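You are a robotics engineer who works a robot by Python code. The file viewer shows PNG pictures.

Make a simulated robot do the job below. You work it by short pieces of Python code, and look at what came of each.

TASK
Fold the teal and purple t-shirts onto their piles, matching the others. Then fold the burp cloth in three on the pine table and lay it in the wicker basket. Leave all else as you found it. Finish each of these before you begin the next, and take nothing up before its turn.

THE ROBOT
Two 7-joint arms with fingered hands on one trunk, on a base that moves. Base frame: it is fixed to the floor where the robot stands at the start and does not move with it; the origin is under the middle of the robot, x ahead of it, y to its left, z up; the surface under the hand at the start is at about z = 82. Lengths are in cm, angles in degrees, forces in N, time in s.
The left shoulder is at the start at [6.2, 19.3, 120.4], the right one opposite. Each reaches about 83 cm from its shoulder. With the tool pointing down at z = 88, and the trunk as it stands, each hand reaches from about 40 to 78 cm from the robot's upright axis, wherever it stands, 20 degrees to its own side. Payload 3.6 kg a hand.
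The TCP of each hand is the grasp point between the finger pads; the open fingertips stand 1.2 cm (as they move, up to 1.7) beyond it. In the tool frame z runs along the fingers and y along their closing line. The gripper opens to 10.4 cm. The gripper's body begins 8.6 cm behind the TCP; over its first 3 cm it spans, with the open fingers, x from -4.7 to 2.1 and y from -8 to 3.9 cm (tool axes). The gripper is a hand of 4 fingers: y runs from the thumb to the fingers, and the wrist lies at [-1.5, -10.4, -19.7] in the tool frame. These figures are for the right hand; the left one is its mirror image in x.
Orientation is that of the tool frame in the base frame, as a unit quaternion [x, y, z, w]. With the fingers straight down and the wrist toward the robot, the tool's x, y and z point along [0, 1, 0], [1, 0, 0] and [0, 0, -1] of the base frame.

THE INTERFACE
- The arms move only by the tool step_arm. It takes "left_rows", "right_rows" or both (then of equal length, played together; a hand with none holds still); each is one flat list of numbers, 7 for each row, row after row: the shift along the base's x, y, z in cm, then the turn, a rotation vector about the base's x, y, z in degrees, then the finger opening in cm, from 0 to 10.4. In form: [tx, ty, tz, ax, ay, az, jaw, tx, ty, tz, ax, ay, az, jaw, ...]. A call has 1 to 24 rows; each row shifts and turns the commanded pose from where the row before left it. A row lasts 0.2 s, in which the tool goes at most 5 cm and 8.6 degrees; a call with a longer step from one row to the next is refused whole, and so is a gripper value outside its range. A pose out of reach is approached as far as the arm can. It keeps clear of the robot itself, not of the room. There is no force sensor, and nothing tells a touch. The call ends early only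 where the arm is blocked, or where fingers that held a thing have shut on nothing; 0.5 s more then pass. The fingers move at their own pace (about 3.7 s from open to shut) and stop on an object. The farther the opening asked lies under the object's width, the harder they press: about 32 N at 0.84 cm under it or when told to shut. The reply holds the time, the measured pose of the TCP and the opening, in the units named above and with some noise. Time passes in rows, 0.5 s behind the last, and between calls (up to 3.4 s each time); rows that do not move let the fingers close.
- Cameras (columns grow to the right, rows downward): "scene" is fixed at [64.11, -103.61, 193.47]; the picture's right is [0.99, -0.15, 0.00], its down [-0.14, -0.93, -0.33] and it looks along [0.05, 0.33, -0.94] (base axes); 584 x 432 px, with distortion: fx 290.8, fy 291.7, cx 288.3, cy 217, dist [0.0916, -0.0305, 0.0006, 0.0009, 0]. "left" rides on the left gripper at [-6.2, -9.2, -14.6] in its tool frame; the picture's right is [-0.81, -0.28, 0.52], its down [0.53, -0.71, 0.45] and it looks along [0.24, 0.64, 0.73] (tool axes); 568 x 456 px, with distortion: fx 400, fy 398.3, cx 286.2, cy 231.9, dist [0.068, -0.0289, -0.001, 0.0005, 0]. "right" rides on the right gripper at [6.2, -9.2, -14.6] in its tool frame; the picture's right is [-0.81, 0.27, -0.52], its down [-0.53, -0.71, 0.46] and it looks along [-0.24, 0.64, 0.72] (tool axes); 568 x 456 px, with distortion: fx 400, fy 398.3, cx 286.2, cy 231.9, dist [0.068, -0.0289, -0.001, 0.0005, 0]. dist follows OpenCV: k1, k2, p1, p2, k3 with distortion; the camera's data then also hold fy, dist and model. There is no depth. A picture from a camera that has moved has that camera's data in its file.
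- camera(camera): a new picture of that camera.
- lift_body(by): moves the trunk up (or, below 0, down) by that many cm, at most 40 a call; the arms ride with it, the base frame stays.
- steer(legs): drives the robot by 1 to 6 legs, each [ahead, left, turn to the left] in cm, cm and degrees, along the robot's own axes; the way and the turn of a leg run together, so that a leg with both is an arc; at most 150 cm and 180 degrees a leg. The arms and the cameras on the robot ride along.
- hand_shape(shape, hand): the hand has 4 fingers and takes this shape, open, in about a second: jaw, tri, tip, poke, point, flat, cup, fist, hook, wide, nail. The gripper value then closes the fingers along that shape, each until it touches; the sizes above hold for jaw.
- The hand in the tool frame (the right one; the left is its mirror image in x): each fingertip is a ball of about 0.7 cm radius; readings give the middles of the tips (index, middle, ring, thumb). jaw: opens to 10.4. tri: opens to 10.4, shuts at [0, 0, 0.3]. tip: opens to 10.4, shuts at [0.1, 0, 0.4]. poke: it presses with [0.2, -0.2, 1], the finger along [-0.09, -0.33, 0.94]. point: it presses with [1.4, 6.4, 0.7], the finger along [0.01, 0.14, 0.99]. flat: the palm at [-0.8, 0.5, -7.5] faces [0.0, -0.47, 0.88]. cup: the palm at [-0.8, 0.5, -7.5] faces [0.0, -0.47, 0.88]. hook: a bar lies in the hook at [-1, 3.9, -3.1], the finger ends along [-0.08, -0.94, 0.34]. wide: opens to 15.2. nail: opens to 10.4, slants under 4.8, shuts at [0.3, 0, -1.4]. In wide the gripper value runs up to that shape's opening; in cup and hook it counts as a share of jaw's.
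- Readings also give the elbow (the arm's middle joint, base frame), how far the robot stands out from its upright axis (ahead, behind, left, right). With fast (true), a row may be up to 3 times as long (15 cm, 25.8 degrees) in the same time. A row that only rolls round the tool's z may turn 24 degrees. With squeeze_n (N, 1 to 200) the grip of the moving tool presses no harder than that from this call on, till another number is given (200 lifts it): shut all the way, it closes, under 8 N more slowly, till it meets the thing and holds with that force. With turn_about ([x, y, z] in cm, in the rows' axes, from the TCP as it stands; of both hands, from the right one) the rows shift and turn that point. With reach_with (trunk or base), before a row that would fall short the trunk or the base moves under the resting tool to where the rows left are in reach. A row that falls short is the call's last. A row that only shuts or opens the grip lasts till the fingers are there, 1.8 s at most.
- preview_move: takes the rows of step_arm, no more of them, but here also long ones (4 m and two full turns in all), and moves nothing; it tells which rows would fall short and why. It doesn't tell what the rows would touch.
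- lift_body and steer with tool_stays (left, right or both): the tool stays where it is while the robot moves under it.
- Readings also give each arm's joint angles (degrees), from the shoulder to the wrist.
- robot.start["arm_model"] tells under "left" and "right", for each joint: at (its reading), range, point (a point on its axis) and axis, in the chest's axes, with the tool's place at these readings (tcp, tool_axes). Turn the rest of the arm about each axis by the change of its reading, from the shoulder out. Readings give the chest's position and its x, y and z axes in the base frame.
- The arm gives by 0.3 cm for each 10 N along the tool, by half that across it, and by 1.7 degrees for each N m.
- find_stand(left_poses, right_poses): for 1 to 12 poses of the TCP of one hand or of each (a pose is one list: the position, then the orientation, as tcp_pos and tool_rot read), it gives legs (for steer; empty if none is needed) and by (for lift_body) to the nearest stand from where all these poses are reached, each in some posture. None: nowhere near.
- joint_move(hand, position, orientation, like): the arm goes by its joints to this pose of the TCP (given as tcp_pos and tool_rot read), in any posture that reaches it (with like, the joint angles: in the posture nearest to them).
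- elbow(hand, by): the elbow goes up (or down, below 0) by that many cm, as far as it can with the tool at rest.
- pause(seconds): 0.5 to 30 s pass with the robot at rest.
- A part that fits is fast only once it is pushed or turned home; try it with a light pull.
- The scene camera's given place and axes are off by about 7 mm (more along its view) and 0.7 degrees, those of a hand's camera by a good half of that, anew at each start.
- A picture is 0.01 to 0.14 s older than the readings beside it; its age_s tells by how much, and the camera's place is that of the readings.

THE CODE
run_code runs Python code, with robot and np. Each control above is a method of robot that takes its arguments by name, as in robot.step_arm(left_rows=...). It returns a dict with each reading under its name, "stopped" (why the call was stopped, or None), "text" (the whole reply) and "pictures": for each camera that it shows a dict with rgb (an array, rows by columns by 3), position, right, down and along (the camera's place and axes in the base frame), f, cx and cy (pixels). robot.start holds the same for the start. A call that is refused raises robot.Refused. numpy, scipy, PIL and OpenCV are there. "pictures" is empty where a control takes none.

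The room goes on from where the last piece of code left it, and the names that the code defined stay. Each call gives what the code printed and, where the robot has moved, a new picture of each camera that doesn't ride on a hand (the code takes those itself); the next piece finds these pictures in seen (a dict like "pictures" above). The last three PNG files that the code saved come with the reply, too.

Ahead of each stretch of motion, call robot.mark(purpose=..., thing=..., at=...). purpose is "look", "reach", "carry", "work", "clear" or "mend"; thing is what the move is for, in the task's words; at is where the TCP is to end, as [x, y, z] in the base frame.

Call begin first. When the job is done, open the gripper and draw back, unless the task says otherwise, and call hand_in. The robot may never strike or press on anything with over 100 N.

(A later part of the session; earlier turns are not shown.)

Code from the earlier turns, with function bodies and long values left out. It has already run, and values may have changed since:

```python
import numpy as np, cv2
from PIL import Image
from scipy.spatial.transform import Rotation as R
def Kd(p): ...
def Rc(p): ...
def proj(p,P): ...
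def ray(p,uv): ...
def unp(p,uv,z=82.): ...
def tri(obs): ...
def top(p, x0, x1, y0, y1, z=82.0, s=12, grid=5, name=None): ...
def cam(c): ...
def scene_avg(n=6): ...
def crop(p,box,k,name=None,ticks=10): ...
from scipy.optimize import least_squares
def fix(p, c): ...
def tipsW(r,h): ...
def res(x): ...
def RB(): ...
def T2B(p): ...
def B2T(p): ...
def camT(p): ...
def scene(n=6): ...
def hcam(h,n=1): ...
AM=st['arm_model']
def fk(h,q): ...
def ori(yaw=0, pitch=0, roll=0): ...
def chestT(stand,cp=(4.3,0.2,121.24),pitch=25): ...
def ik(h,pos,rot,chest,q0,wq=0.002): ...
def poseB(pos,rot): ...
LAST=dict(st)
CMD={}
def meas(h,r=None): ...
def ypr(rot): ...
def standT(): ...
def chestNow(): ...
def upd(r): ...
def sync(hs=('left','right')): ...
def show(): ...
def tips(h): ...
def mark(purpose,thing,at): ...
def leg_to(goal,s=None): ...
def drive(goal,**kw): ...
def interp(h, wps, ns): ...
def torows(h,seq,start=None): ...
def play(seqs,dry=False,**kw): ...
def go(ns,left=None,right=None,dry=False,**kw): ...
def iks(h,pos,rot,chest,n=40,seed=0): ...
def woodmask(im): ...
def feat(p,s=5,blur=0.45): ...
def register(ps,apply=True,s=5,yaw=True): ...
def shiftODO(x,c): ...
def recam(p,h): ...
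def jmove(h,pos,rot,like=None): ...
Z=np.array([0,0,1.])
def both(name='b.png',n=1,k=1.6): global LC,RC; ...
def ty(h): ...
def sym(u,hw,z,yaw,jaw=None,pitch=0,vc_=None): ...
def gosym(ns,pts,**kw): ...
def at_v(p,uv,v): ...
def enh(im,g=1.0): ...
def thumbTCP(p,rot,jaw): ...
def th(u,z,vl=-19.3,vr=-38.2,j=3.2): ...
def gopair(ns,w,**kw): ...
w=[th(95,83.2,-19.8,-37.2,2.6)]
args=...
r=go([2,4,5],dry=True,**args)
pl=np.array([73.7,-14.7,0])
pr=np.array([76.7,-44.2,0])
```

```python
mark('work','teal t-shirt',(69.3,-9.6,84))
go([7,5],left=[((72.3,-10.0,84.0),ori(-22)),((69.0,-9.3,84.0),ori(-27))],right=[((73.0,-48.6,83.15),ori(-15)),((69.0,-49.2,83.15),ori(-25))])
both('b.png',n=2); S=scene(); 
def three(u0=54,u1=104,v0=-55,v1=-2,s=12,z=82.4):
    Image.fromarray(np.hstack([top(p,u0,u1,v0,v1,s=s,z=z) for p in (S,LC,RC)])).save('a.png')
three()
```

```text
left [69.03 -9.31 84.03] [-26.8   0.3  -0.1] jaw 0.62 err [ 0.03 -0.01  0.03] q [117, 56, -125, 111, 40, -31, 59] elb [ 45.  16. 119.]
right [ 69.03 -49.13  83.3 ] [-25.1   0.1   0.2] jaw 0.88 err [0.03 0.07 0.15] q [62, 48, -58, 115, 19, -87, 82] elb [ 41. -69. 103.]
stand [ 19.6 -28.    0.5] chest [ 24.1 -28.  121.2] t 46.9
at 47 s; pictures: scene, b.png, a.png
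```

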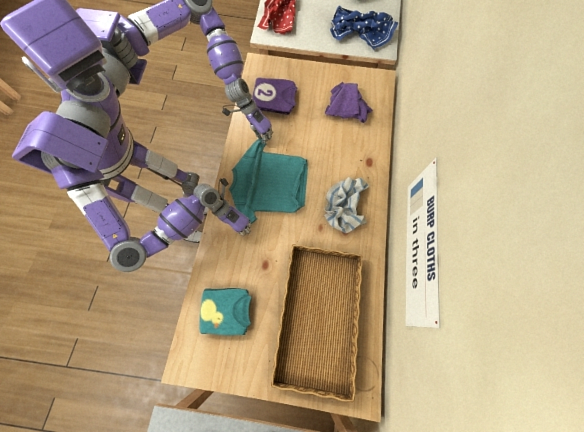

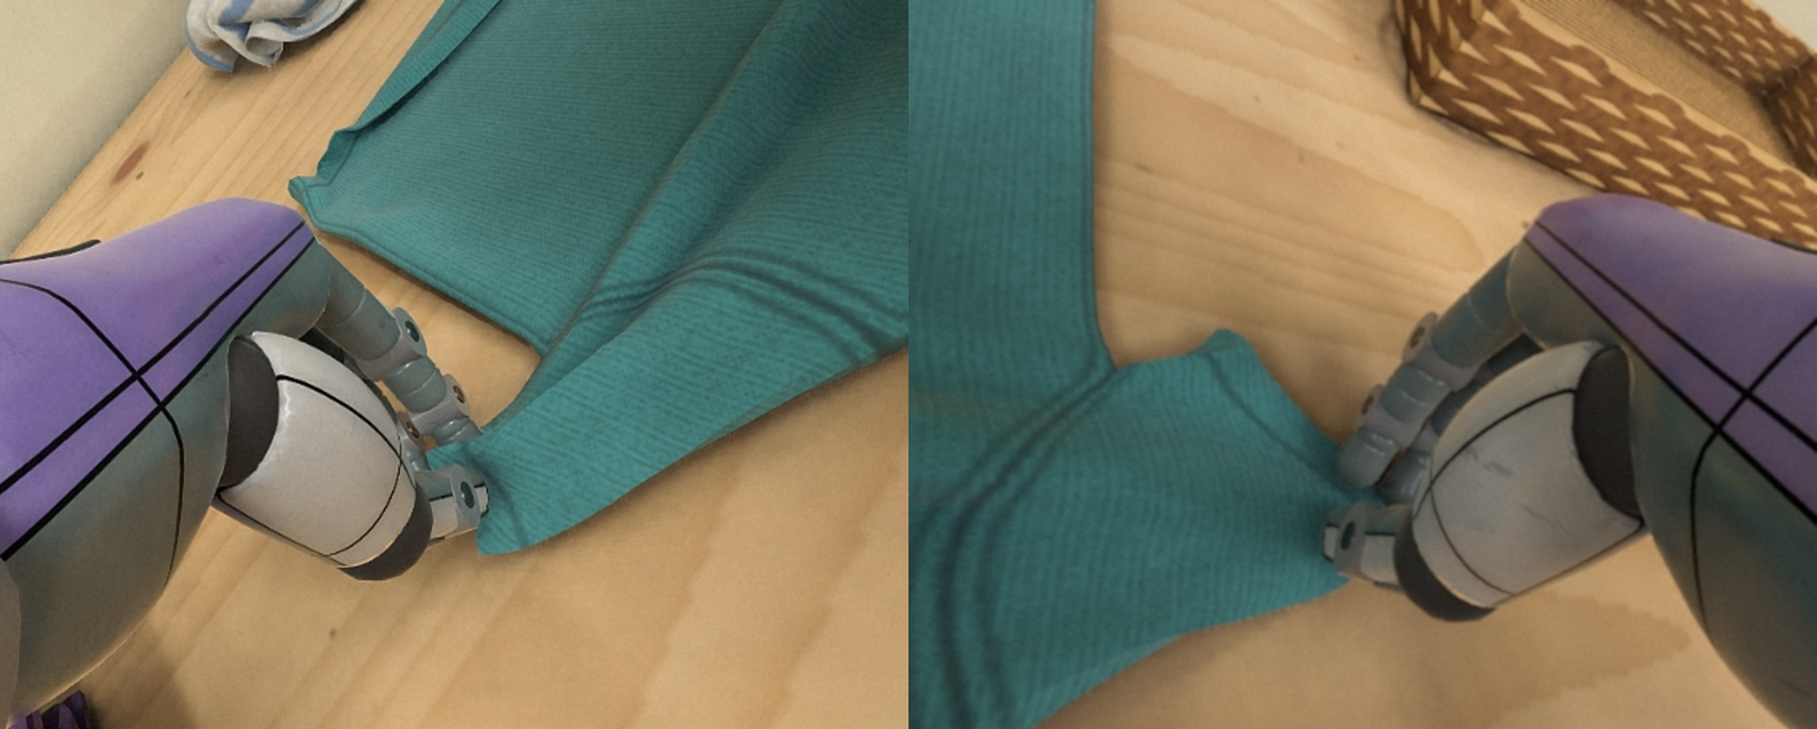

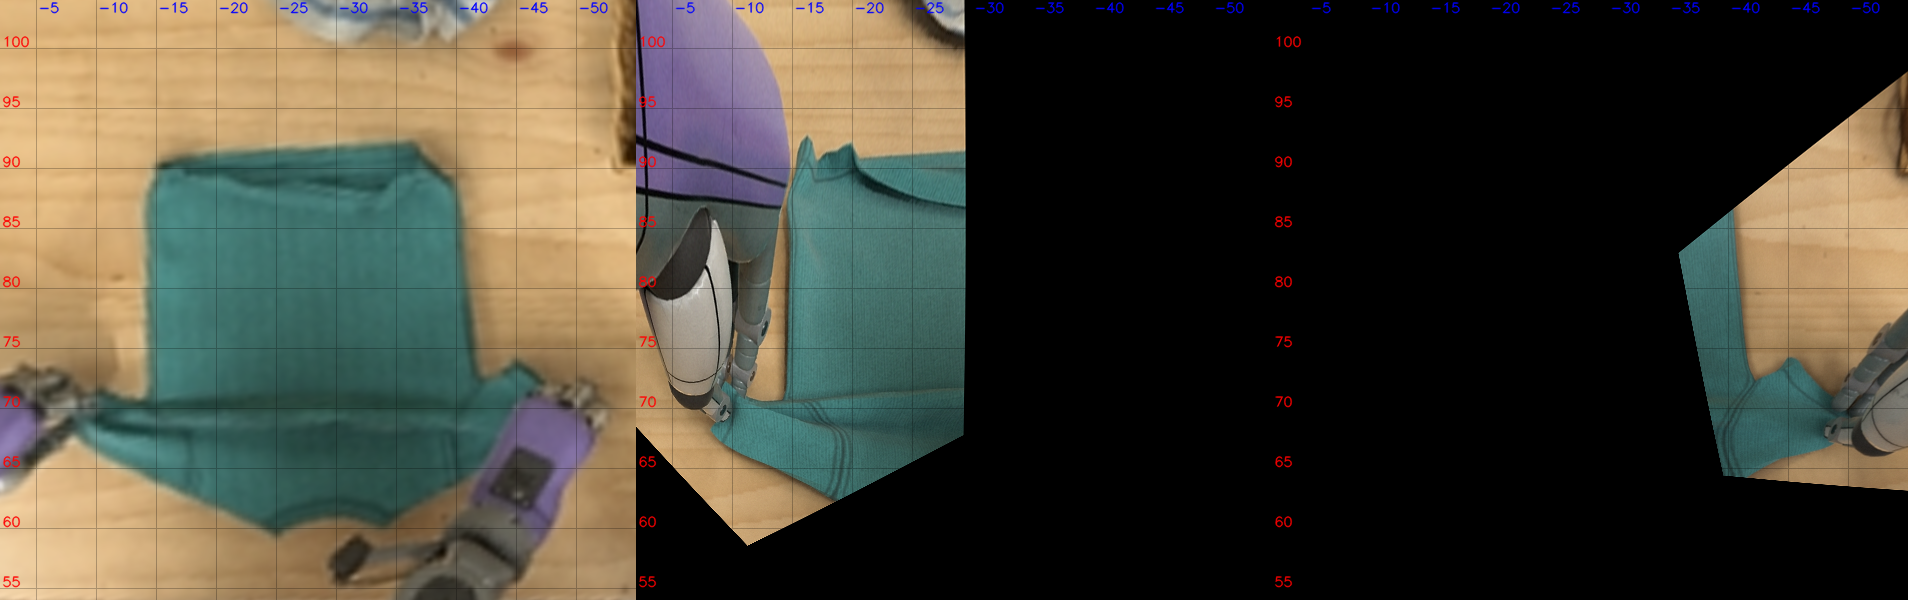

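```python
oR=ori(20,25)
mark('mend','teal t-shirt',(88,-28,84.5))
w=[((69.5,-49,86),ori(-22),1.5),((78,-38,89),ori(0,12),3),(thumbTCP((84,-29,85.5),oR,3.2),oR,3.2)]
r=go([2,4,5],right=w,dry=True)
if 'every row' in r['text']:
    go([2,4,5],right=w)
    both('b.png',n=2); S=scene(); three()
```

```text
right rows 11 max step 4.53 6.3
every row is in reach
right fingertips at the last pose, as now bent (base frame): [[75.3, -50.7, 86.9], [75.4, -52.4, 86.9], [74.9, -54.0, 87.0], [73.4, -51.3, 86.1]]
left [69.05 -9.3  84.06] [-26.8   0.2  -0.1] jaw 0.6 err [ 0.05 -0.    0.06] q [117, 56, -125, 111, 40, -31, 59] elb [ 45.  16. 119.]
right [ 85.74 -28.34  86.66] [20.2 24.9 -0.3] jaw 3.07 err [-0.04  0.01 -0.09] q [77, 24, -69, 81, 8, -40, 55] elb [ 50. -57. 103.]
stand [ 19.6 -28.    0.5] chest [ 24.  -28.  121.3] t 49.8
at 50 s; pictures: scene, b.png, a.png
```

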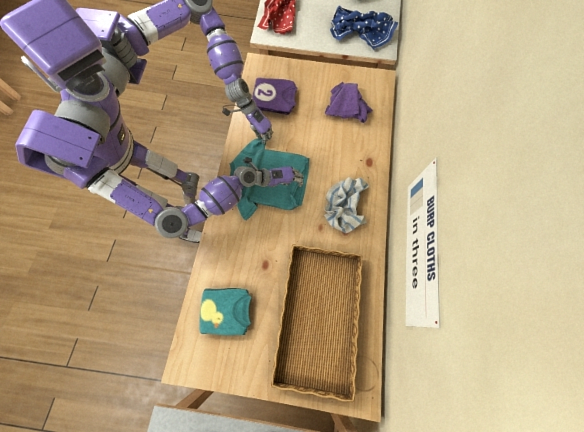

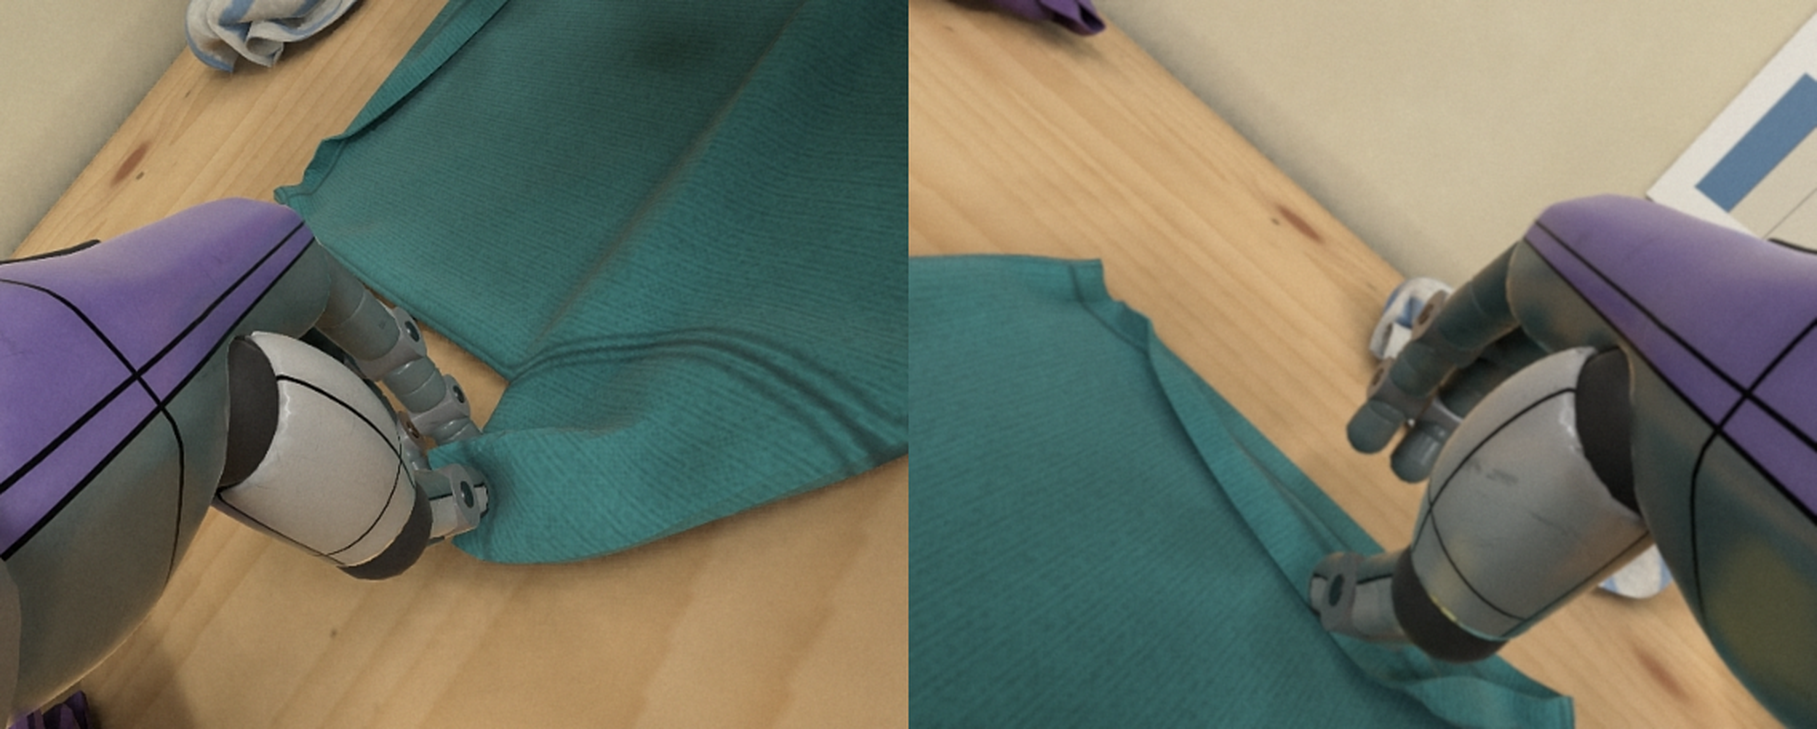

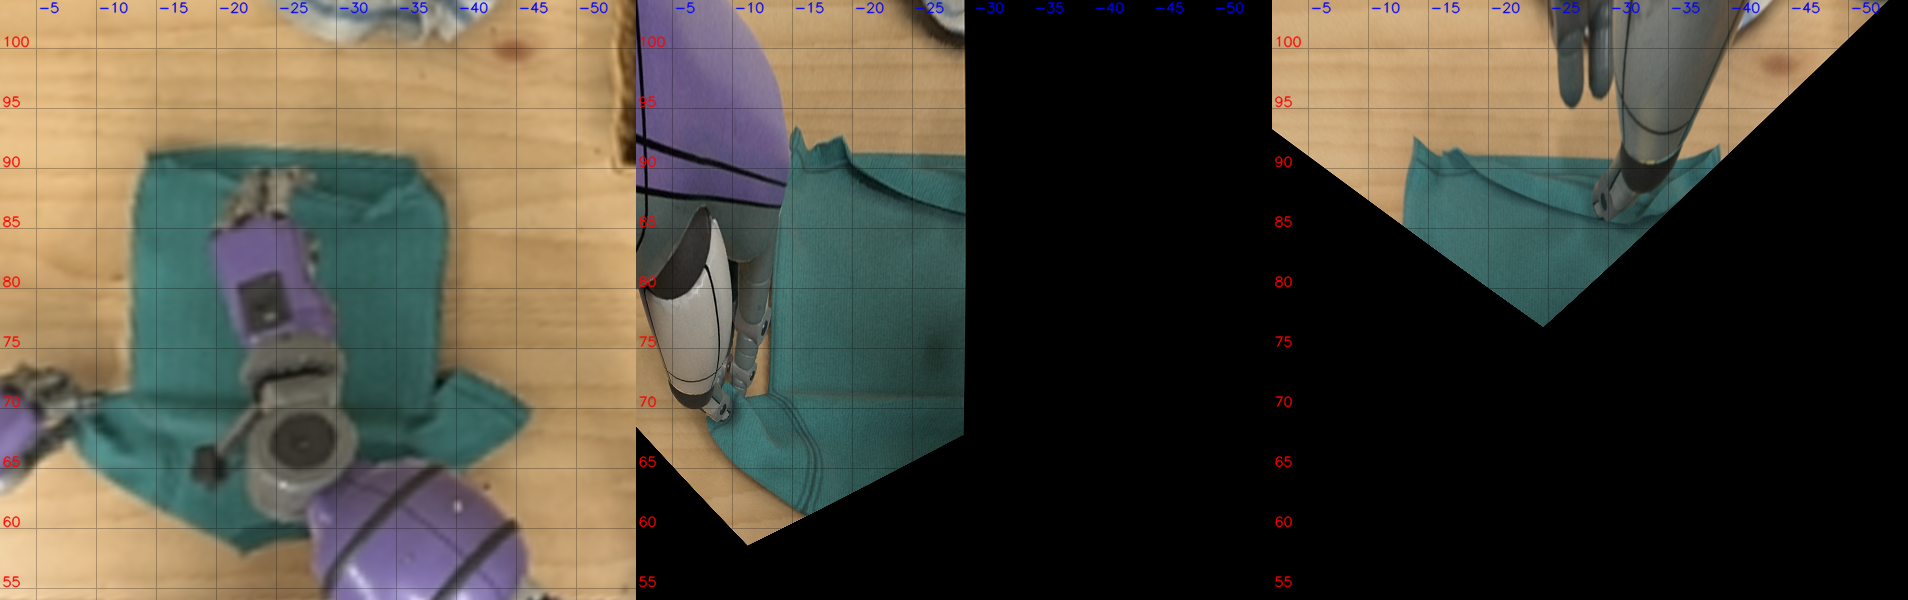

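```python
def T(u,v,z,o=None,j=3.2): 
    o=o or oR; return (thumbTCP((u,v,z),o,j),o,j)
w=[T(83.6,-28.5,82.95),T(86.2,-28.5,82.95),T(86.8,-28.5,83.25),T(89.5,-28.5,83.3),T(93,-28.5,84.0),T(95,-28.5,85.3)]
r=go([3,4,1,2,3,2],right=w,dry=True)
if 'every row' in r['text']:
    go([3,4,1,2,3,2],right=w)
    both('b.png',n=2); S=scene(); three()
```

```text
right rows 15 max step 1.47 0.0
every row is in reach
right fingertips at the last pose, as now bent (base frame): [[87.1, -53.4, 87.2], [87.1, -55.1, 87.1], [87.2, -56.7, 87.6], [82.8, -54.2, 85.3]]
left [69.04 -9.29 84.04] [-26.8   0.2  -0.1] jaw 0.59 err [0.04 0.01 0.04] q [117, 56, -125, 111, 40, -31, 59] elb [ 45.  16. 119.]
right [ 96.78 -27.83  86.49] [20.  24.9 -0.1] jaw 3.15 err [-0.01  0.02 -0.06] q [92, 3, -80, 30, 41, -15, 33] elb [ 55. -46. 109.]
stand [ 19.6 -28.    0.5] chest [ 24.  -28.1 121.3] t 53.3
at 53 s; pictures: scene, b.png, a.png
```

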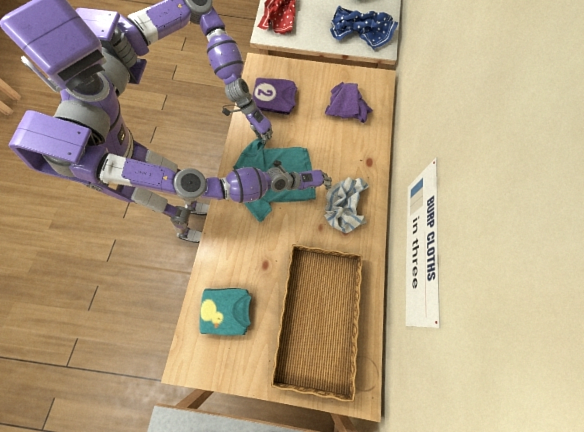

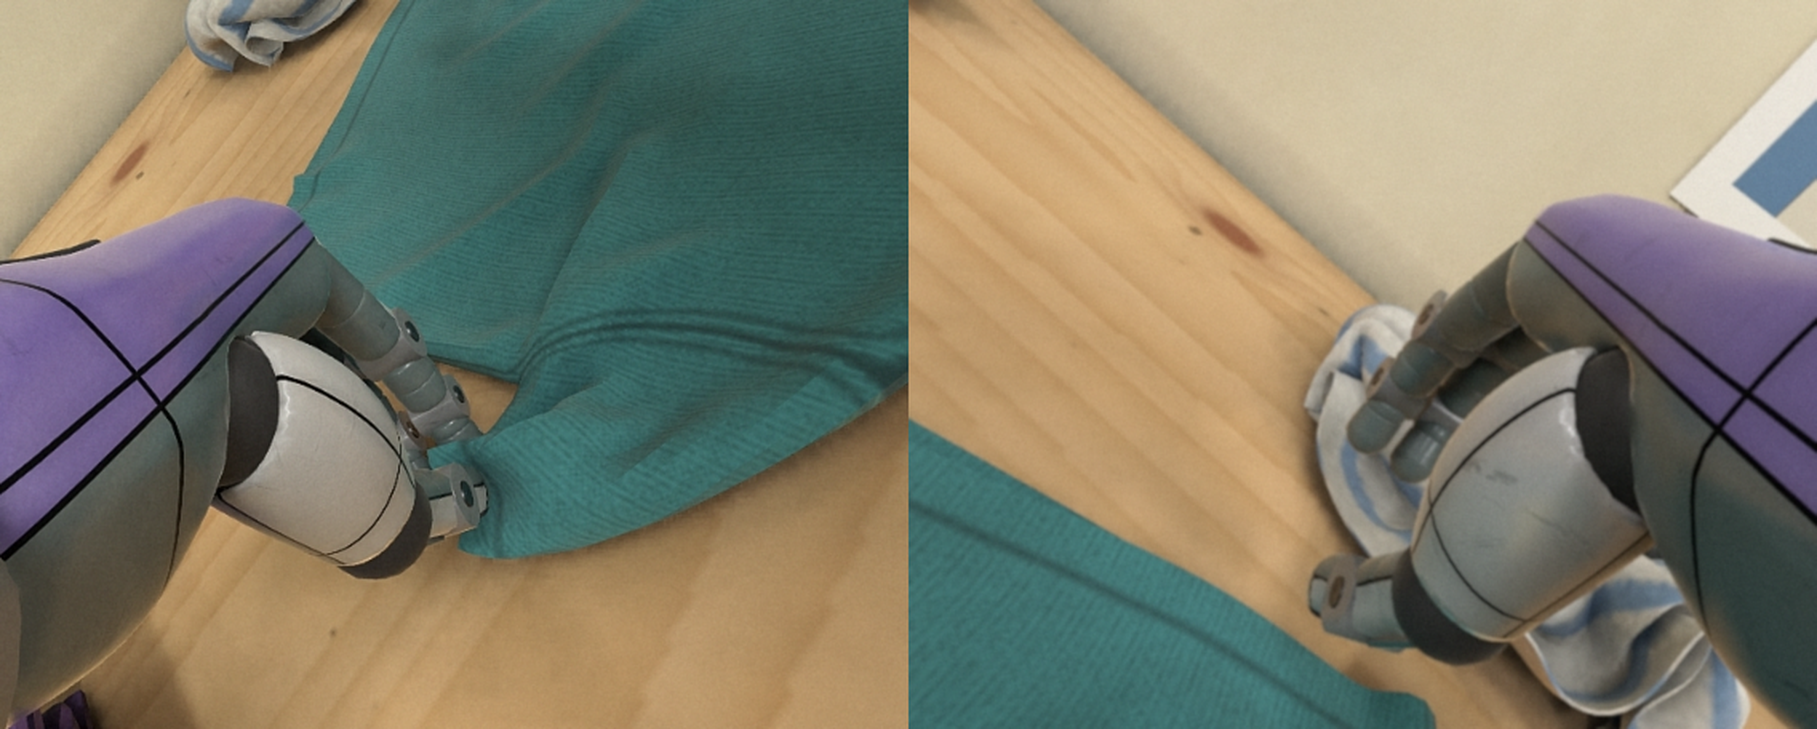

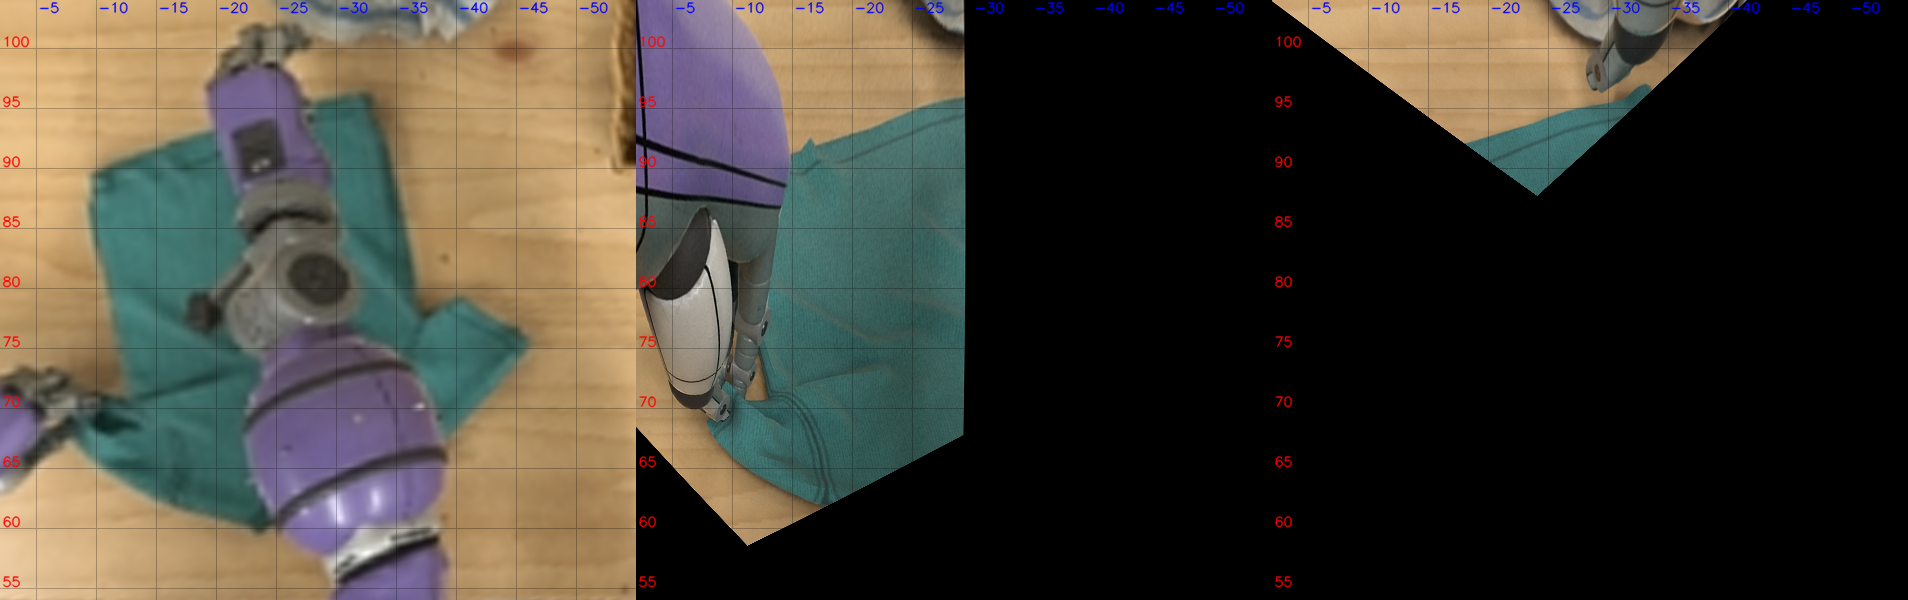

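```python
mark('reach','teal t-shirt',(87,-11,86))
drive((29.5,-35,12),tool_stays='both')
CMD['left'][2]=0
both('b.png',n=2); S=scene()
register([LC],False); register([RC],False)
print(LAST['stands out'])
```

```text
left [69.03 -9.26 84.01] [-27.    0.1   0.3] jaw 0.59 err [0. 0. 0.] q [118, 60, -129, 120, 38, -28, 51] elb [ 44.  14. 120.]
right [ 96.69 -27.85  86.48] [20.  25.1  0. ] jaw 3.13 err [0. 0. 0.] q [75, 27, -67, 83, 3, -46, 64] elb [ 64. -59. 103.]
stand [ 29.7 -35.2  11.9] chest [ 33.7 -34.  121.3] t 56.4
reg [-0.12  1.65  0.46] ncc 0.7 n 1055 c [ 85. -11.]
reg [ 0.42  0.3  -0.05] ncc 0.89 n 3654 c [105. -15.]
[72.0, 26.0, 53.0, 39.0]
at 56 s; pictures: scene, b.png
```

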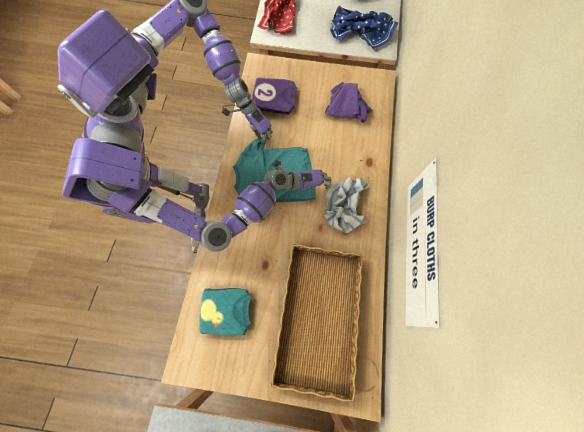

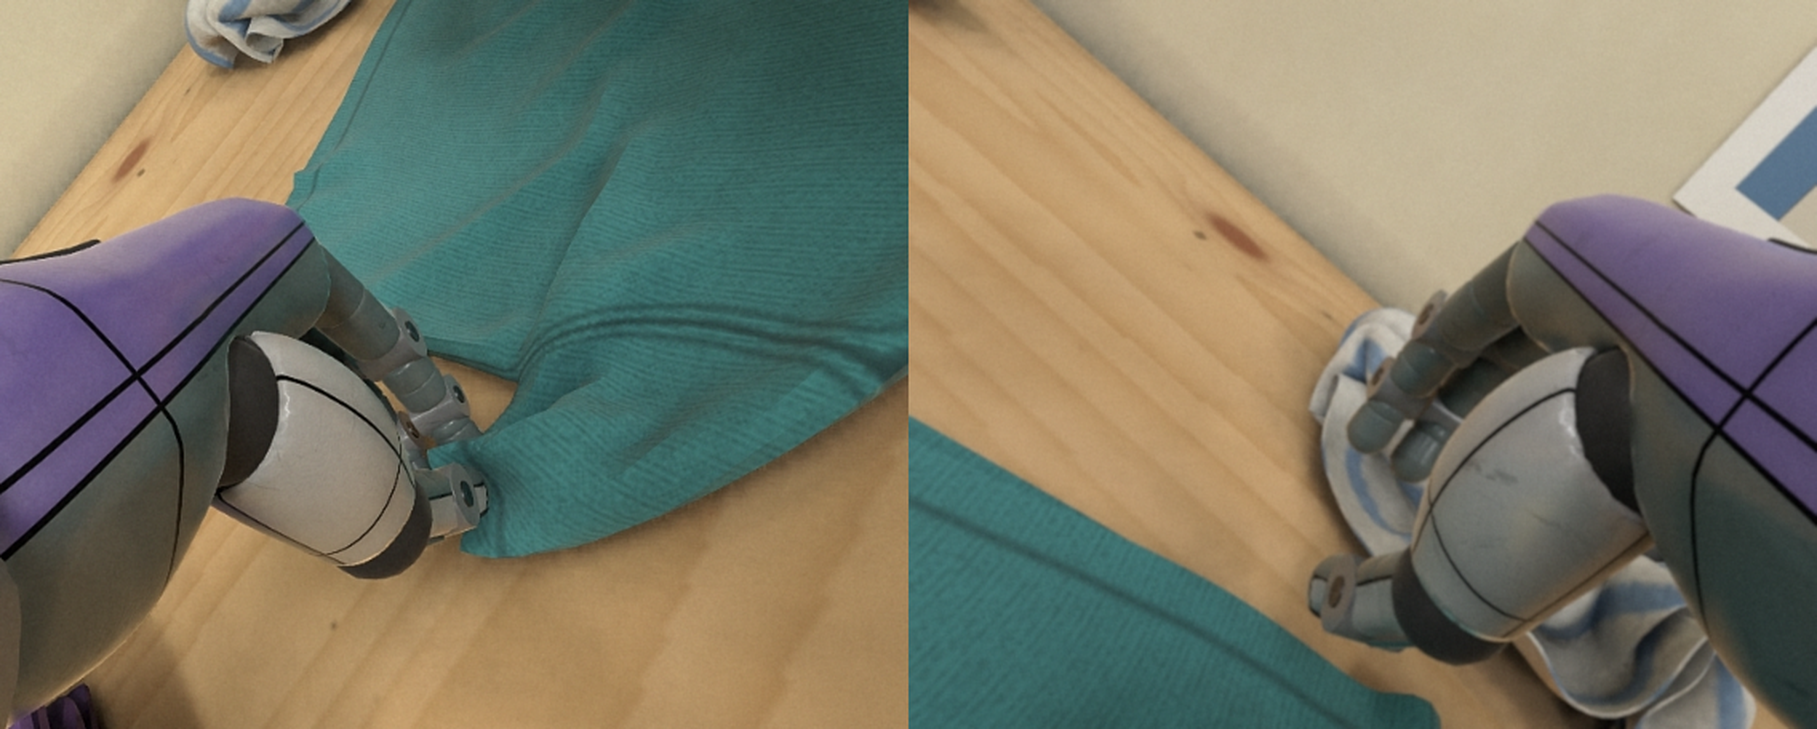

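```python
args=dict(right=[((91,-17,88.5),ori(22,12),3.2),((86.2,-10.6,86),ori(22,0),3.2)],left=[((68.2,-8.7,84),ori(-24)),((67.3,-8.2,84),ori(-20))])
r=go([4,4],dry=True,**args)
if 'every row' in r['text']:
    go([4,4],**args)
    both('b.png',n=2); S=scene(); three(60,100,-40,0,15)
```

```text
left rows 8 max step 0.26 1.0
right rows 8 max step 3.62 3.3
every row is in reach
left fingertips at the last pose, as now bent (base frame): [[63.0, -28.0, 83.6], [63.4, -26.2, 83.9], [64.4, -24.9, 84.0], [62.1, -26.7, 84.0]]
right fingertips at the last pose, as now bent (base frame): [[82.0, -33.8, 85.7], [82.1, -35.5, 85.7], [82.4, -37.1, 86.0], [77.4, -34.9, 85.8]]
left [67.37 -8.2  84.04] [-20.1   0.3   0. ] jaw 0.59 err [ 0.07 -0.    0.04] q [112, 66, -122, 124, 33, -35, 56] elb [ 41.  15. 118.]
right [ 86.29 -10.64  86.09] [21.8 -0.1  0.2] jaw 3.13 err [ 0.09 -0.04  0.09] q [86, -3, -71, 62, 26, -69, 54] elb [ 66. -43. 106.]
stand [ 29.7 -35.2  11.9] chest [ 33.8 -34.1 121.2] t 58.9
at 59 s; pictures: scene, b.png, a.png
```

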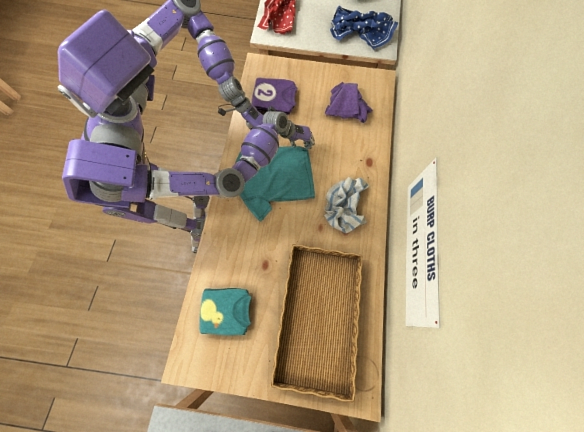

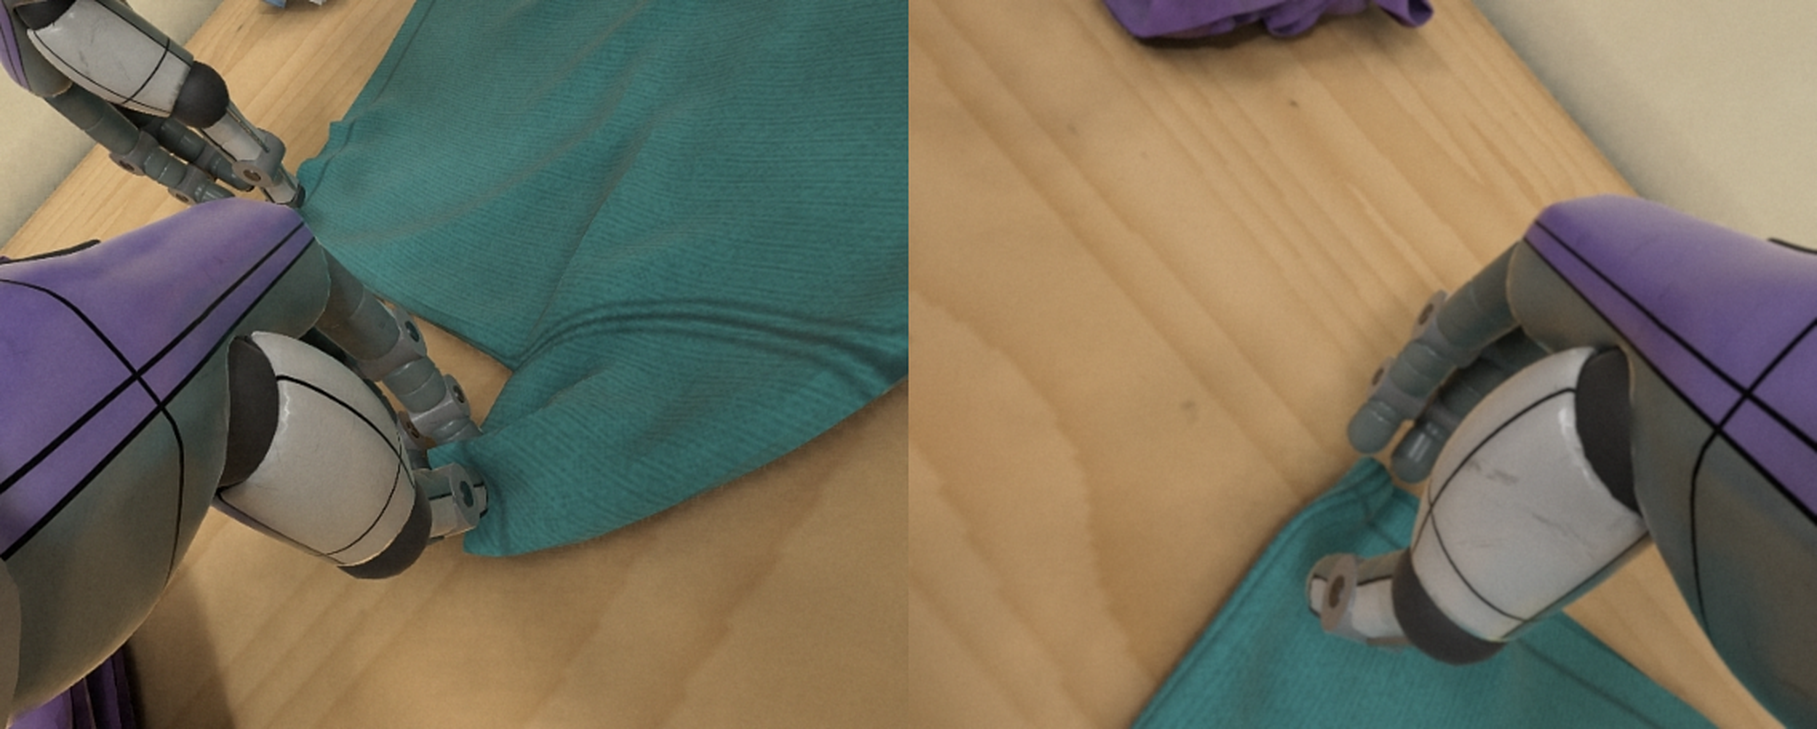

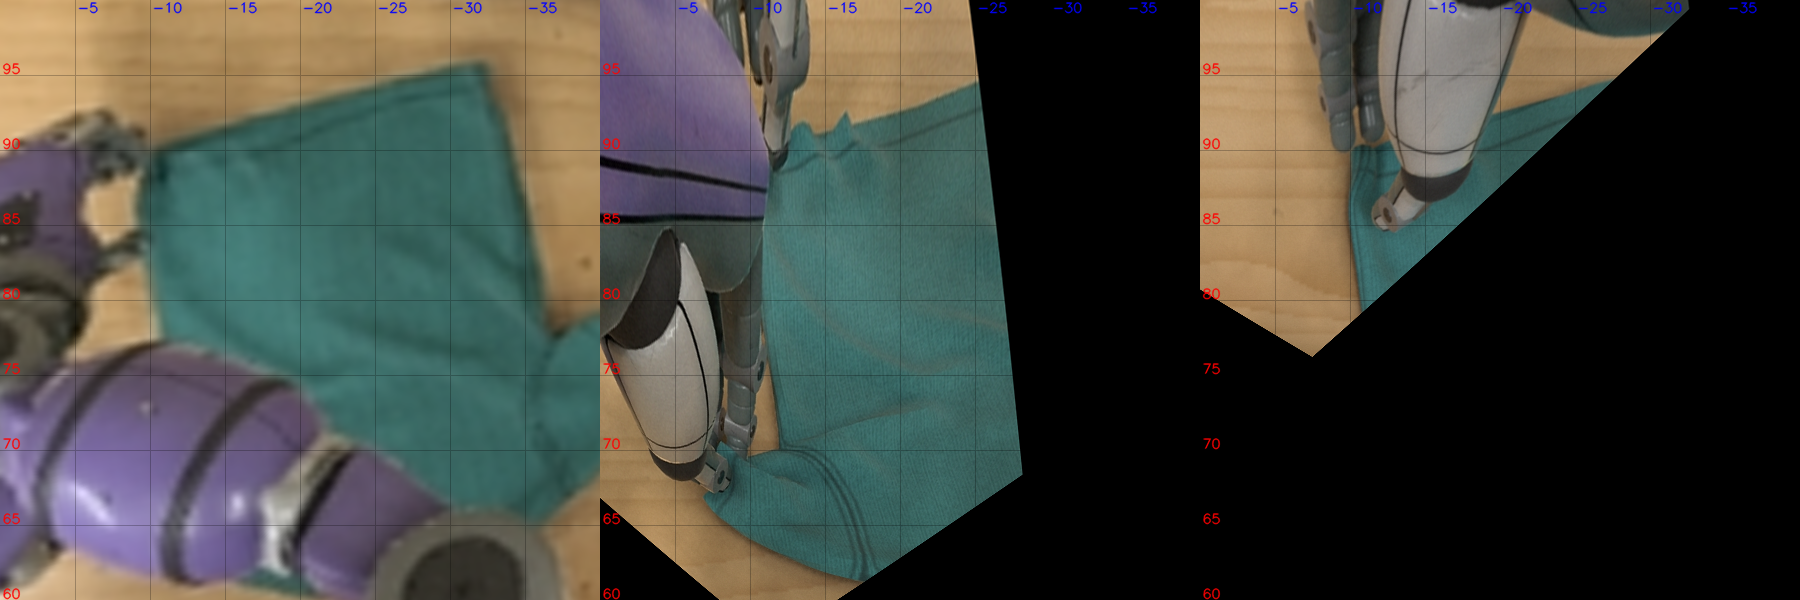

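```python
pr=np.array([86.2,-11.0,0])
go([2,2,7,3],right=[(pr+84.2*Z,ori(14),3.2),(pr+83.05*Z,None,3.2),(pr+83.1*Z,None,0),(None,)],squeeze_n=14)
both('b.png'); print(LAST['right_fingertips'])
SF=dict(o=np.array([61,-28.3]),h=12.8)
def sf(a,b,z):
    h=np.radians(SF['h']); return np.r_[SF['o']+a*np.array([np.cos(h),np.sin(h)])+b*np.array([-np.sin(h),np.cos(h)]),z]
def tosf(p):
    h=np.radians(SF['h']); d=np.array(p[:2])-SF['o']; return np.round([d@[np.cos(h),np.sin(h)],d@[-np.sin(h),np.cos(h)]],1)
def so(yaw=0,pitch=0,roll=0,axroll=0):
    return R.from_euler('z',SF['h'],degrees=True)*R.from_euler('x',axroll,degrees=True)*ori(yaw,pitch,roll)
print(tosf(CMD['left'][0]),tosf(CMD['right'][0]),[tosf(p) for p in [(95.8,-32.3),(77.5,-36.3),(75.3,-46),(90,-10.2),(70,-12)]])
print(so(0,0,0,45).apply([0,0,1]))
for lp,rr in [((-33,0,0,0),0),((-33,25,0,0),0),((-33,25,0,0),40),((-10,25,0,0),40)]:
    print('---',lp,rr)
    go([5,5,5],dry=True,left=[(sf(11,15,92),so(-33)),(sf(11,6,94),so(lp[0],lp[1]/2)),(sf(11,-3.5,86),so(*lp))],
       right=[(sf(28.8,10,86),so(1)),(sf(28.8,7.3,87),so(1,0,0,rr/2)),(sf(28.8,4,85.5),so(1,0,0,rr))])
```

```text
left [67.33 -8.21 84.03] [-20.2   0.3   0. ] jaw 0.59 err [ 0.03 -0.01  0.03] q [111, 66, -122, 124, 33, -35, 56] elb [ 41.  15. 118.]
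right [ 86.28 -11.05  83.22] [14.3 -0.   0.2] jaw 0.81 err [ 0.08 -0.05  0.12] q [89, -4, -82, 57, 29, -66, 68] elb [ 66. -42. 107.]
stand [ 29.7 -35.2  11.9] chest [ 33.7 -34.1 121.4] t 62.6
[[0.61, 1.13, 0.37], [-1.09, 0.66, 0.21], [-2.71, 0.57, 0.04], [0.14, -0.32, 0.0]]
[10.6 18.2] [28.4 11.3] [array([ 33. , -11.6]), array([ 14.3, -11.5]), array([ 10. , -20.4]), array([32.3, 11.2]), array([12.4, 13.9])]
[-0.15665845  0.68953472 -0.70710678]
--- (-33, 0, 0, 0) 0
left rows 15 max step 3.16 0.0
right rows 15 max step 0.87 0.0
every row is in reach
left fingertips at the last pose, as now bent (base frame): [[61.8, -49.7, 85.6], [62.3, -47.9, 85.9], [63.2, -46.6, 86.0], [60.9, -48.4, 86.0]]
right fingertips at the last pose, as now bent (base frame): [[80.7, -41.8, 85.1], [80.2, -43.4, 85.3], [80.0, -45.0, 85.5], [79.3, -42.1, 85.5]]
--- (-33, 25, 0, 0) 0
left rows 15 max step 3.16 2.5
right rows 15 max step 0.87 0.0
every row is in reach
left fingertips at the last pose, as now bent (base frame): [[61.9, -49.7, 86.2], [62.3, -47.9, 86.1], [63.2, -46.6, 86.2], [60.9, -48.4, 85.9]]
right fingertips at the last pose, as now bent (base frame): [[80.7, -41.8, 85.1], [80.2, -43.4, 85.3], [80.0, -45.0, 85.5], [79.3, -42.1, 85.5]]
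--- (-33, 25, 0, 0) 40
left rows 15 max step 3.16 2.5
right rows 15 max step 0.87 4.0
every row is in reach
left fingertips at the last pose, as now bent (base frame): [[61.9, -49.7, 86.2], [62.3, -47.9, 86.1], [63.2, -46.6, 86.2], [60.9, -48.4, 85.9]]
right fingertips at the last pose, as now bent (base frame): [[80.7, -41.7, 85.6], [80.2, -43.1, 84.7], [80.0, -44.4, 83.8], [79.2, -42.1, 85.7]]
--- (-10, 25, 0, 0) 40
left rows 15 max step 3.16 5.2
right rows 15 max step 0.87 4.0
every row is in reach
left fingertips at the last pose, as now bent (base frame): [[62.3, -49.3, 86.2], [62.0, -47.5, 86.1], [62.3, -45.9, 86.2], [60.9, -48.5, 85.9]]
right fingertips at the last pose, as now bent (base frame): [[80.7, -41.7, 85.6], [80.2, -43.1, 84.7], [80.0, -44.4, 83.8], [79.2, -42.1, 85.7]]
at 63 s; pictures: scene, b.png
```

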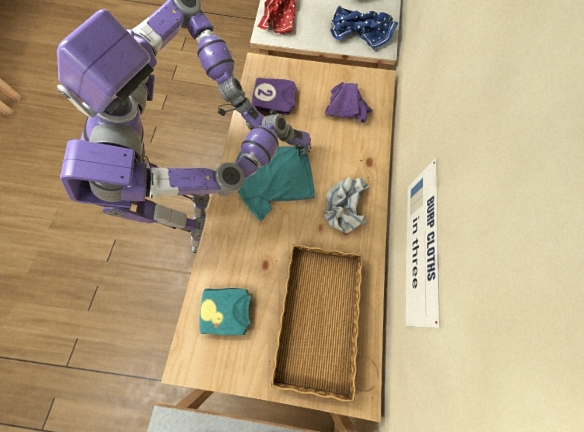

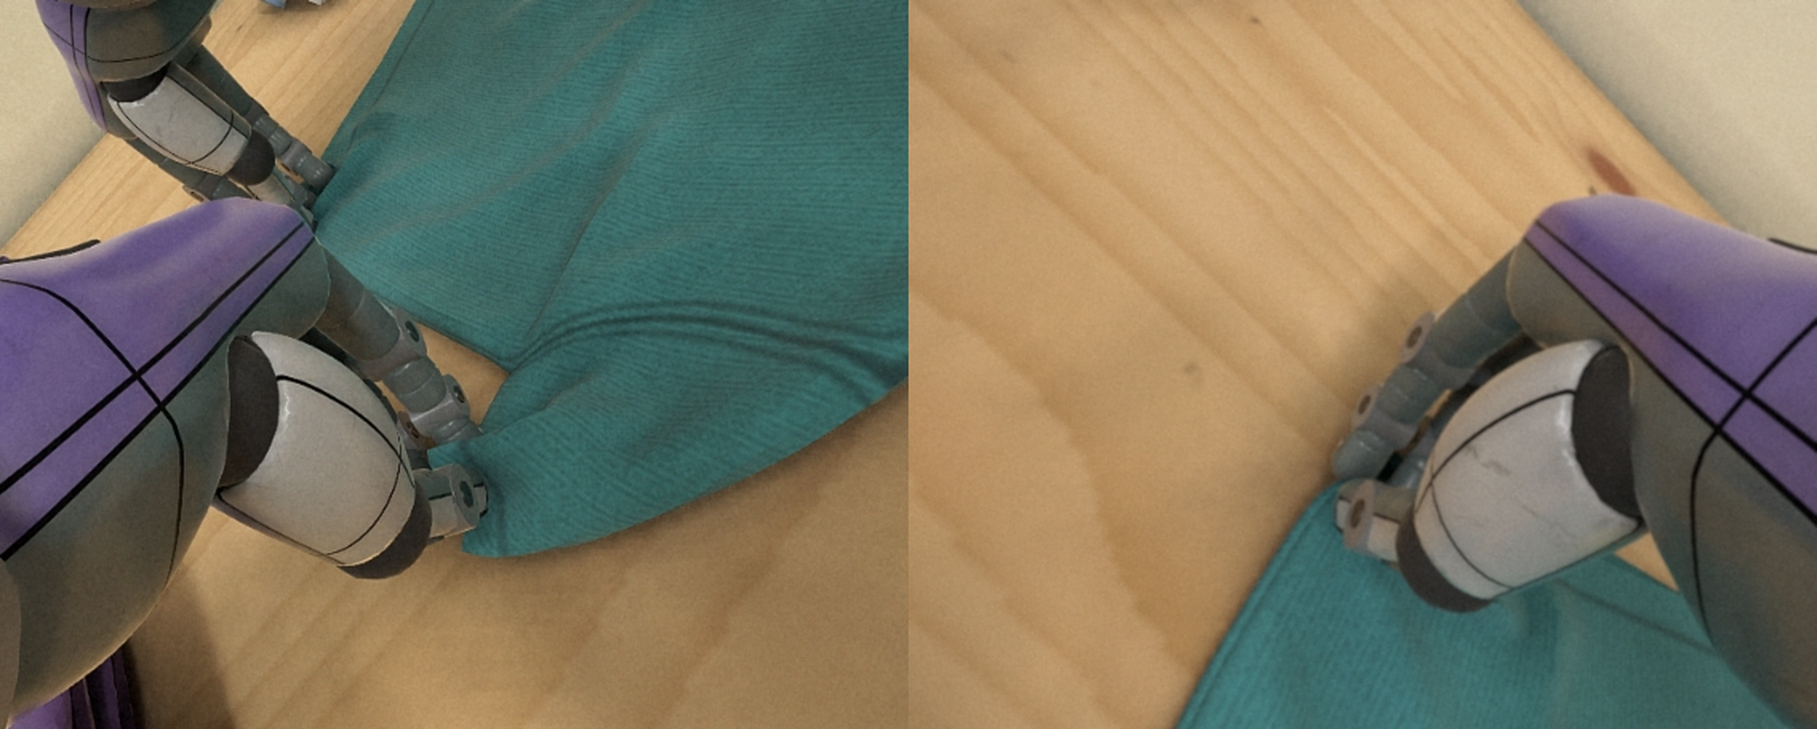

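```python
def caps(h,q,chest):
    cp,cR=chest; tcp,Rt,pts,_=fk(h,q); W=lambda p: cp+cR.apply(p)
    sg=1 if h=='right' else -1
    Tl=lambda x,y,z: W(tcp+Rt@np.array([sg*x,y,z]))
    sh,el,wr=W(pts[1]),W(pts[3]),W(pts[5])
    return [('upper',sh,el,5.5),('fore',el+(wr-el)*.3,el+(wr-el)*.55,6.2),('fore2',el,wr,4.5),('palm',wr,Tl(-1.3,-1.5,-9.5),4.0),
            ('fing',Tl(-1,2.5,-8),Tl(-1,2,-1.5),2.8),('thumb',Tl(0,-6,-9),Tl(0,-1.5,-1),2.0),('cam',Tl(6.2,-9.2,-14.6),Tl(6.6,-10.5,-16),2.0),('stalk',Tl(6.4,-10,-15.5),Tl(1,-7.5,-15),1.2)]
def segd(a,b,c,d):
    t=np.linspace(0,1,12)[:,None]; P=a+(b-a)*t; e=d-c; s=np.clip((P-c)@e/(e@e),0,1)[:,None]; return np.linalg.norm(P-(c+s*e),axis=1).min()
def clear(qs,chest):
    A=caps('left',qs['left'],chest);B=caps('right',qs['right'],chest)
    return min((segd(a[1],a[2],b[1],b[2])-a[3]-b[3],a[0],b[0]) for a in A for b in B)
def qnow(): return {h:np.array(LAST[h+'_joint angles']) for h in('left','right')}
def sim(ns,left=None,right=None,qs=None,chest=None,every=2,verbose=True):
    qs=dict(qs or qnow()); chest=chest or chestNow()
    seqs={h:interp(h,w,ns) for h,w in(('left',left),('right',right)) if w is not None}; n=sum(ns); out=[]
    for i in list(range(n-1,-1,-every))[::-1]:
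        e=0
        for h,s in seqs.items():
            qs[h],ee,_=ik(h,s[i][0],s[i][1],chest,qs[h]); e=max(e,ee)
        c=clear(qs,chest); low=min((min(x[1][2],x[2][2])-x[3],h,x[0]) for h in seqs for x in caps(h,qs[h],chest) if x[0] not in('fing','thumb'))
        out.append((i,round(c[0],1),c[1],c[2],round(e,1),round(low[0],1),low[2]))
    if verbose: print(' | '.join('%d:%.1f %s-%s e%.1f low%.0f%s'%o for o in out)); print({h:np.round(q).astype(int).tolist() for h,q in qs.items()})
    return qs,out
print(clear(qnow(),chestNow()))
def swivel(h,q,chest,dz):
    cp,cR=chest; p0,R0,pts,_=fk(h,q); rg=np.array(AM[h]['range']); z0=(cp+cR.apply(pts[3]))[2]
    def f(x):
        a,b,pt,_=fk(h,x); return np.r_[a-p0,R.from_matrix(b@R0.T).as_rotvec()*20,.1*((cp+cR.apply(pt[3]))[2]-z0-dz),.001*(x-q)]
    return least_squares(f,np.clip(q,rg[:,0]+.1,rg[:,1]-.1),bounds=(rg[:,0],rg[:,1])).x
for dz in (0,14):
  q=qnow(); q['right']=swivel('right',q['right'],chestNow(),dz); print('dz',dz,np.round(q['right']))
  for lp,rr in [((-33,0,0,0),0),((-33,35,0,0),0),((-33,35,0,0),40),((-60,35,0,0),40)]:
    print('---',lp,rr)
    sim([5,5,5],qs=q,every=3,left=[(sf(11,15,92),so(-33,lp[1]/3)),(sf(11,6,93),so(lp[0],lp[1])),(sf(11,-2.5,86),so(*lp))],
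       right=[(sf(29.5,10,86),so(1)),(sf(29.5,7.8,87),so(1,0,0,rr/2)),(sf(29.5,4.5,85.5),so(1,0,0,rr))])
```

```text
(np.float64(3.4621815238598), 'fing', 'cam')
dz 0 [ 89.  -4. -82.  57.  29. -66.  68.]
--- (-33, 0, 0, 0) 0
2:1.2 fing-cam e0.0 low91palm | 5:1.5 fing-cam e0.0 low92palm | 8:0.4 fing-fore2 e0.0 low92palm | 11:0.4 palm-fore2 e0.0 low92palm | 14:1.9 palm-fore e0.0 low91palm
{'left': [107, 28, -112, 118, 33, -59, 79], 'right': [90, 8, -80, 70, 32, -69, 66]}
--- (-33, 35, 0, 0) 0
2:1.8 fing-cam e0.0 low91palm | 5:2.8 fing-cam e0.0 low92palm | 8:3.6 fing-fore2 e0.0 low92palm | 11:3.4 fing-fore2 e0.0 low92palm | 14:5.7 fing-fore e0.0 low89palm
{'left': [79, 40, -105, 123, -32, -58, 95], 'right': [90, 8, -80, 70, 32, -69, 66]}
--- (-33, 35, 0, 0) 40
2:1.8 fing-cam e0.0 low91palm | 5:2.7 fing-cam e0.0 low92palm | 8:4.6 fing-cam e0.0 low92palm | 11:5.6 fing-cam e0.0 low90palm | 14:7.0 fing-fore2 e0.0 low88palm
{'left': [79, 40, -105, 123, -32, -58, 95], 'right': [77, 23, -68, 76, 47, -34, 64]}
--- (-60, 35, 0, 0) 40
2:1.8 fing-cam e0.0 low91palm | 5:2.6 fing-cam e0.0 low92palm | 8:3.8 fing-cam e0.0 low92palm | 11:4.5 fing-cam e0.0 low90palm | 14:6.6 fing-fore2 e0.0 low88palm
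{'left': [69, 48, -84, 114, -9, -11, 62], 'right': [77, 23, -68, 76, 47, -34, 64]}
dz 14 [ 120.  -19. -147.   57.   82.  -36.   94.]
--- (-33, 0, 0, 0) 0
2:1.2 fing-cam e0.0 low91palm | 5:1.5 fing-cam e0.0 low92palm | 8:0.6 fing-fore2 e0.0 low92palm | 11:1.6 palm-fore2 e0.0 low92palm | 14:4.1 palm-fore2 e0.0 low91palm
{'left': [107, 28, -112, 118, 33, -59, 79], 'right': [127, -9, -147, 70, 75, -33, 98]}
--- (-33, 35, 0, 0) 0
2:1.8 fing-cam e0.0 low91palm | 5:2.8 fing-cam e0.0 low92palm | 8:3.8 fing-fore2 e0.0 low92palm | 11:4.5 fing-fore2 e0.0 low92palm | 14:7.8 fing-fore2 e0.0 low89palm
{'left': [79, 40, -105, 123, -32, -58, 95], 'right': [127, -9, -147, 70, 75, -33, 98]}
--- (-33, 35, 0, 0) 40
2:1.8 fing-cam e0.0 low91palm | 5:2.7 fing-cam e0.0 low92palm | 8:4.6 fing-cam e0.0 low92palm | 11:5.6 fing-cam e0.0 low90palm | 14:7.0 fing-fore2 e0.0 low88palm
{'left': [79, 40, -105, 123, -32, -58, 95], 'right': [105, 22, -116, 76, 30, -14, 120]}
--- (-60, 35, 0, 0) 40
2:1.8 fing-cam e0.0 low91palm | 5:2.6 fing-cam e0.0 low92palm | 8:3.8 fing-cam e0.0 low92palm | 11:4.6 fing-cam e0.0 low90palm | 14:6.6 fing-fore2 e0.0 low88palm
{'left': [69, 48, -84, 114, -9, -11, 62], 'right': [105, 22, -116, 76, 30, -14, 120]}
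at 63 s; pictures: none, as the robot has not moved
```

```python
Lw=[(sf(10.3,17,89.5),so(-33,14)),(sf(10.5,9,93.5),so(-20,30,0,5)),(sf(10.8,2,91),so(-5,33,0,15)),(sf(11,-2.8,86),so(5,33,0,25))]
Rw=[(sf(29.5,11.2,85.5),so(1)),(sf(29.8,8.5,87),so(1,0,0,18)),(sf(29.8,6,87),so(1,0,0,36)),(sf(29.8,4.2,86),so(1,0,0,50))]
sim([4,5,4,4],left=Lw,right=Rw)
r=go([4,5,4,4],left=Lw,right=Rw,dry=True)
```

```text
0:3.2 fing-cam e0.0 low89palm | 2:3.3 fing-cam e0.0 low90palm | 4:4.2 fing-cam e0.0 low91palm | 6:4.8 fing-cam e0.0 low92palm | 8:5.4 fing-cam e0.0 low92palm | 10:5.9 fing-cam e0.0 low91palm | 12:6.3 fing-fore2 e0.0 low90palm | 14:5.7 fing-fore2 e0.0 low89palm | 16:5.2 fing-fore2 e0.0 low87palm
{'left': [70, 8, -99, 107, -29, -115, 72], 'right': [75, 24, -68, 73, 61, -24, 55]}
left rows 17 max step 2.07 4.5
right rows 17 max step 0.78 4.5
every row is in reach
left fingertips at the last pose, as now bent (base frame): [[62.5, -48.4, 86.1], [61.7, -46.8, 86.7], [61.6, -45.4, 87.4], [61.0, -47.8, 85.8]]
right fingertips at the last pose, as now bent (base frame): [[81.7, -41.6, 86.3], [81.2, -42.8, 85.1], [81.1, -44.0, 84.0], [80.2, -42.0, 86.2]]
at 63 s; pictures: scene
```

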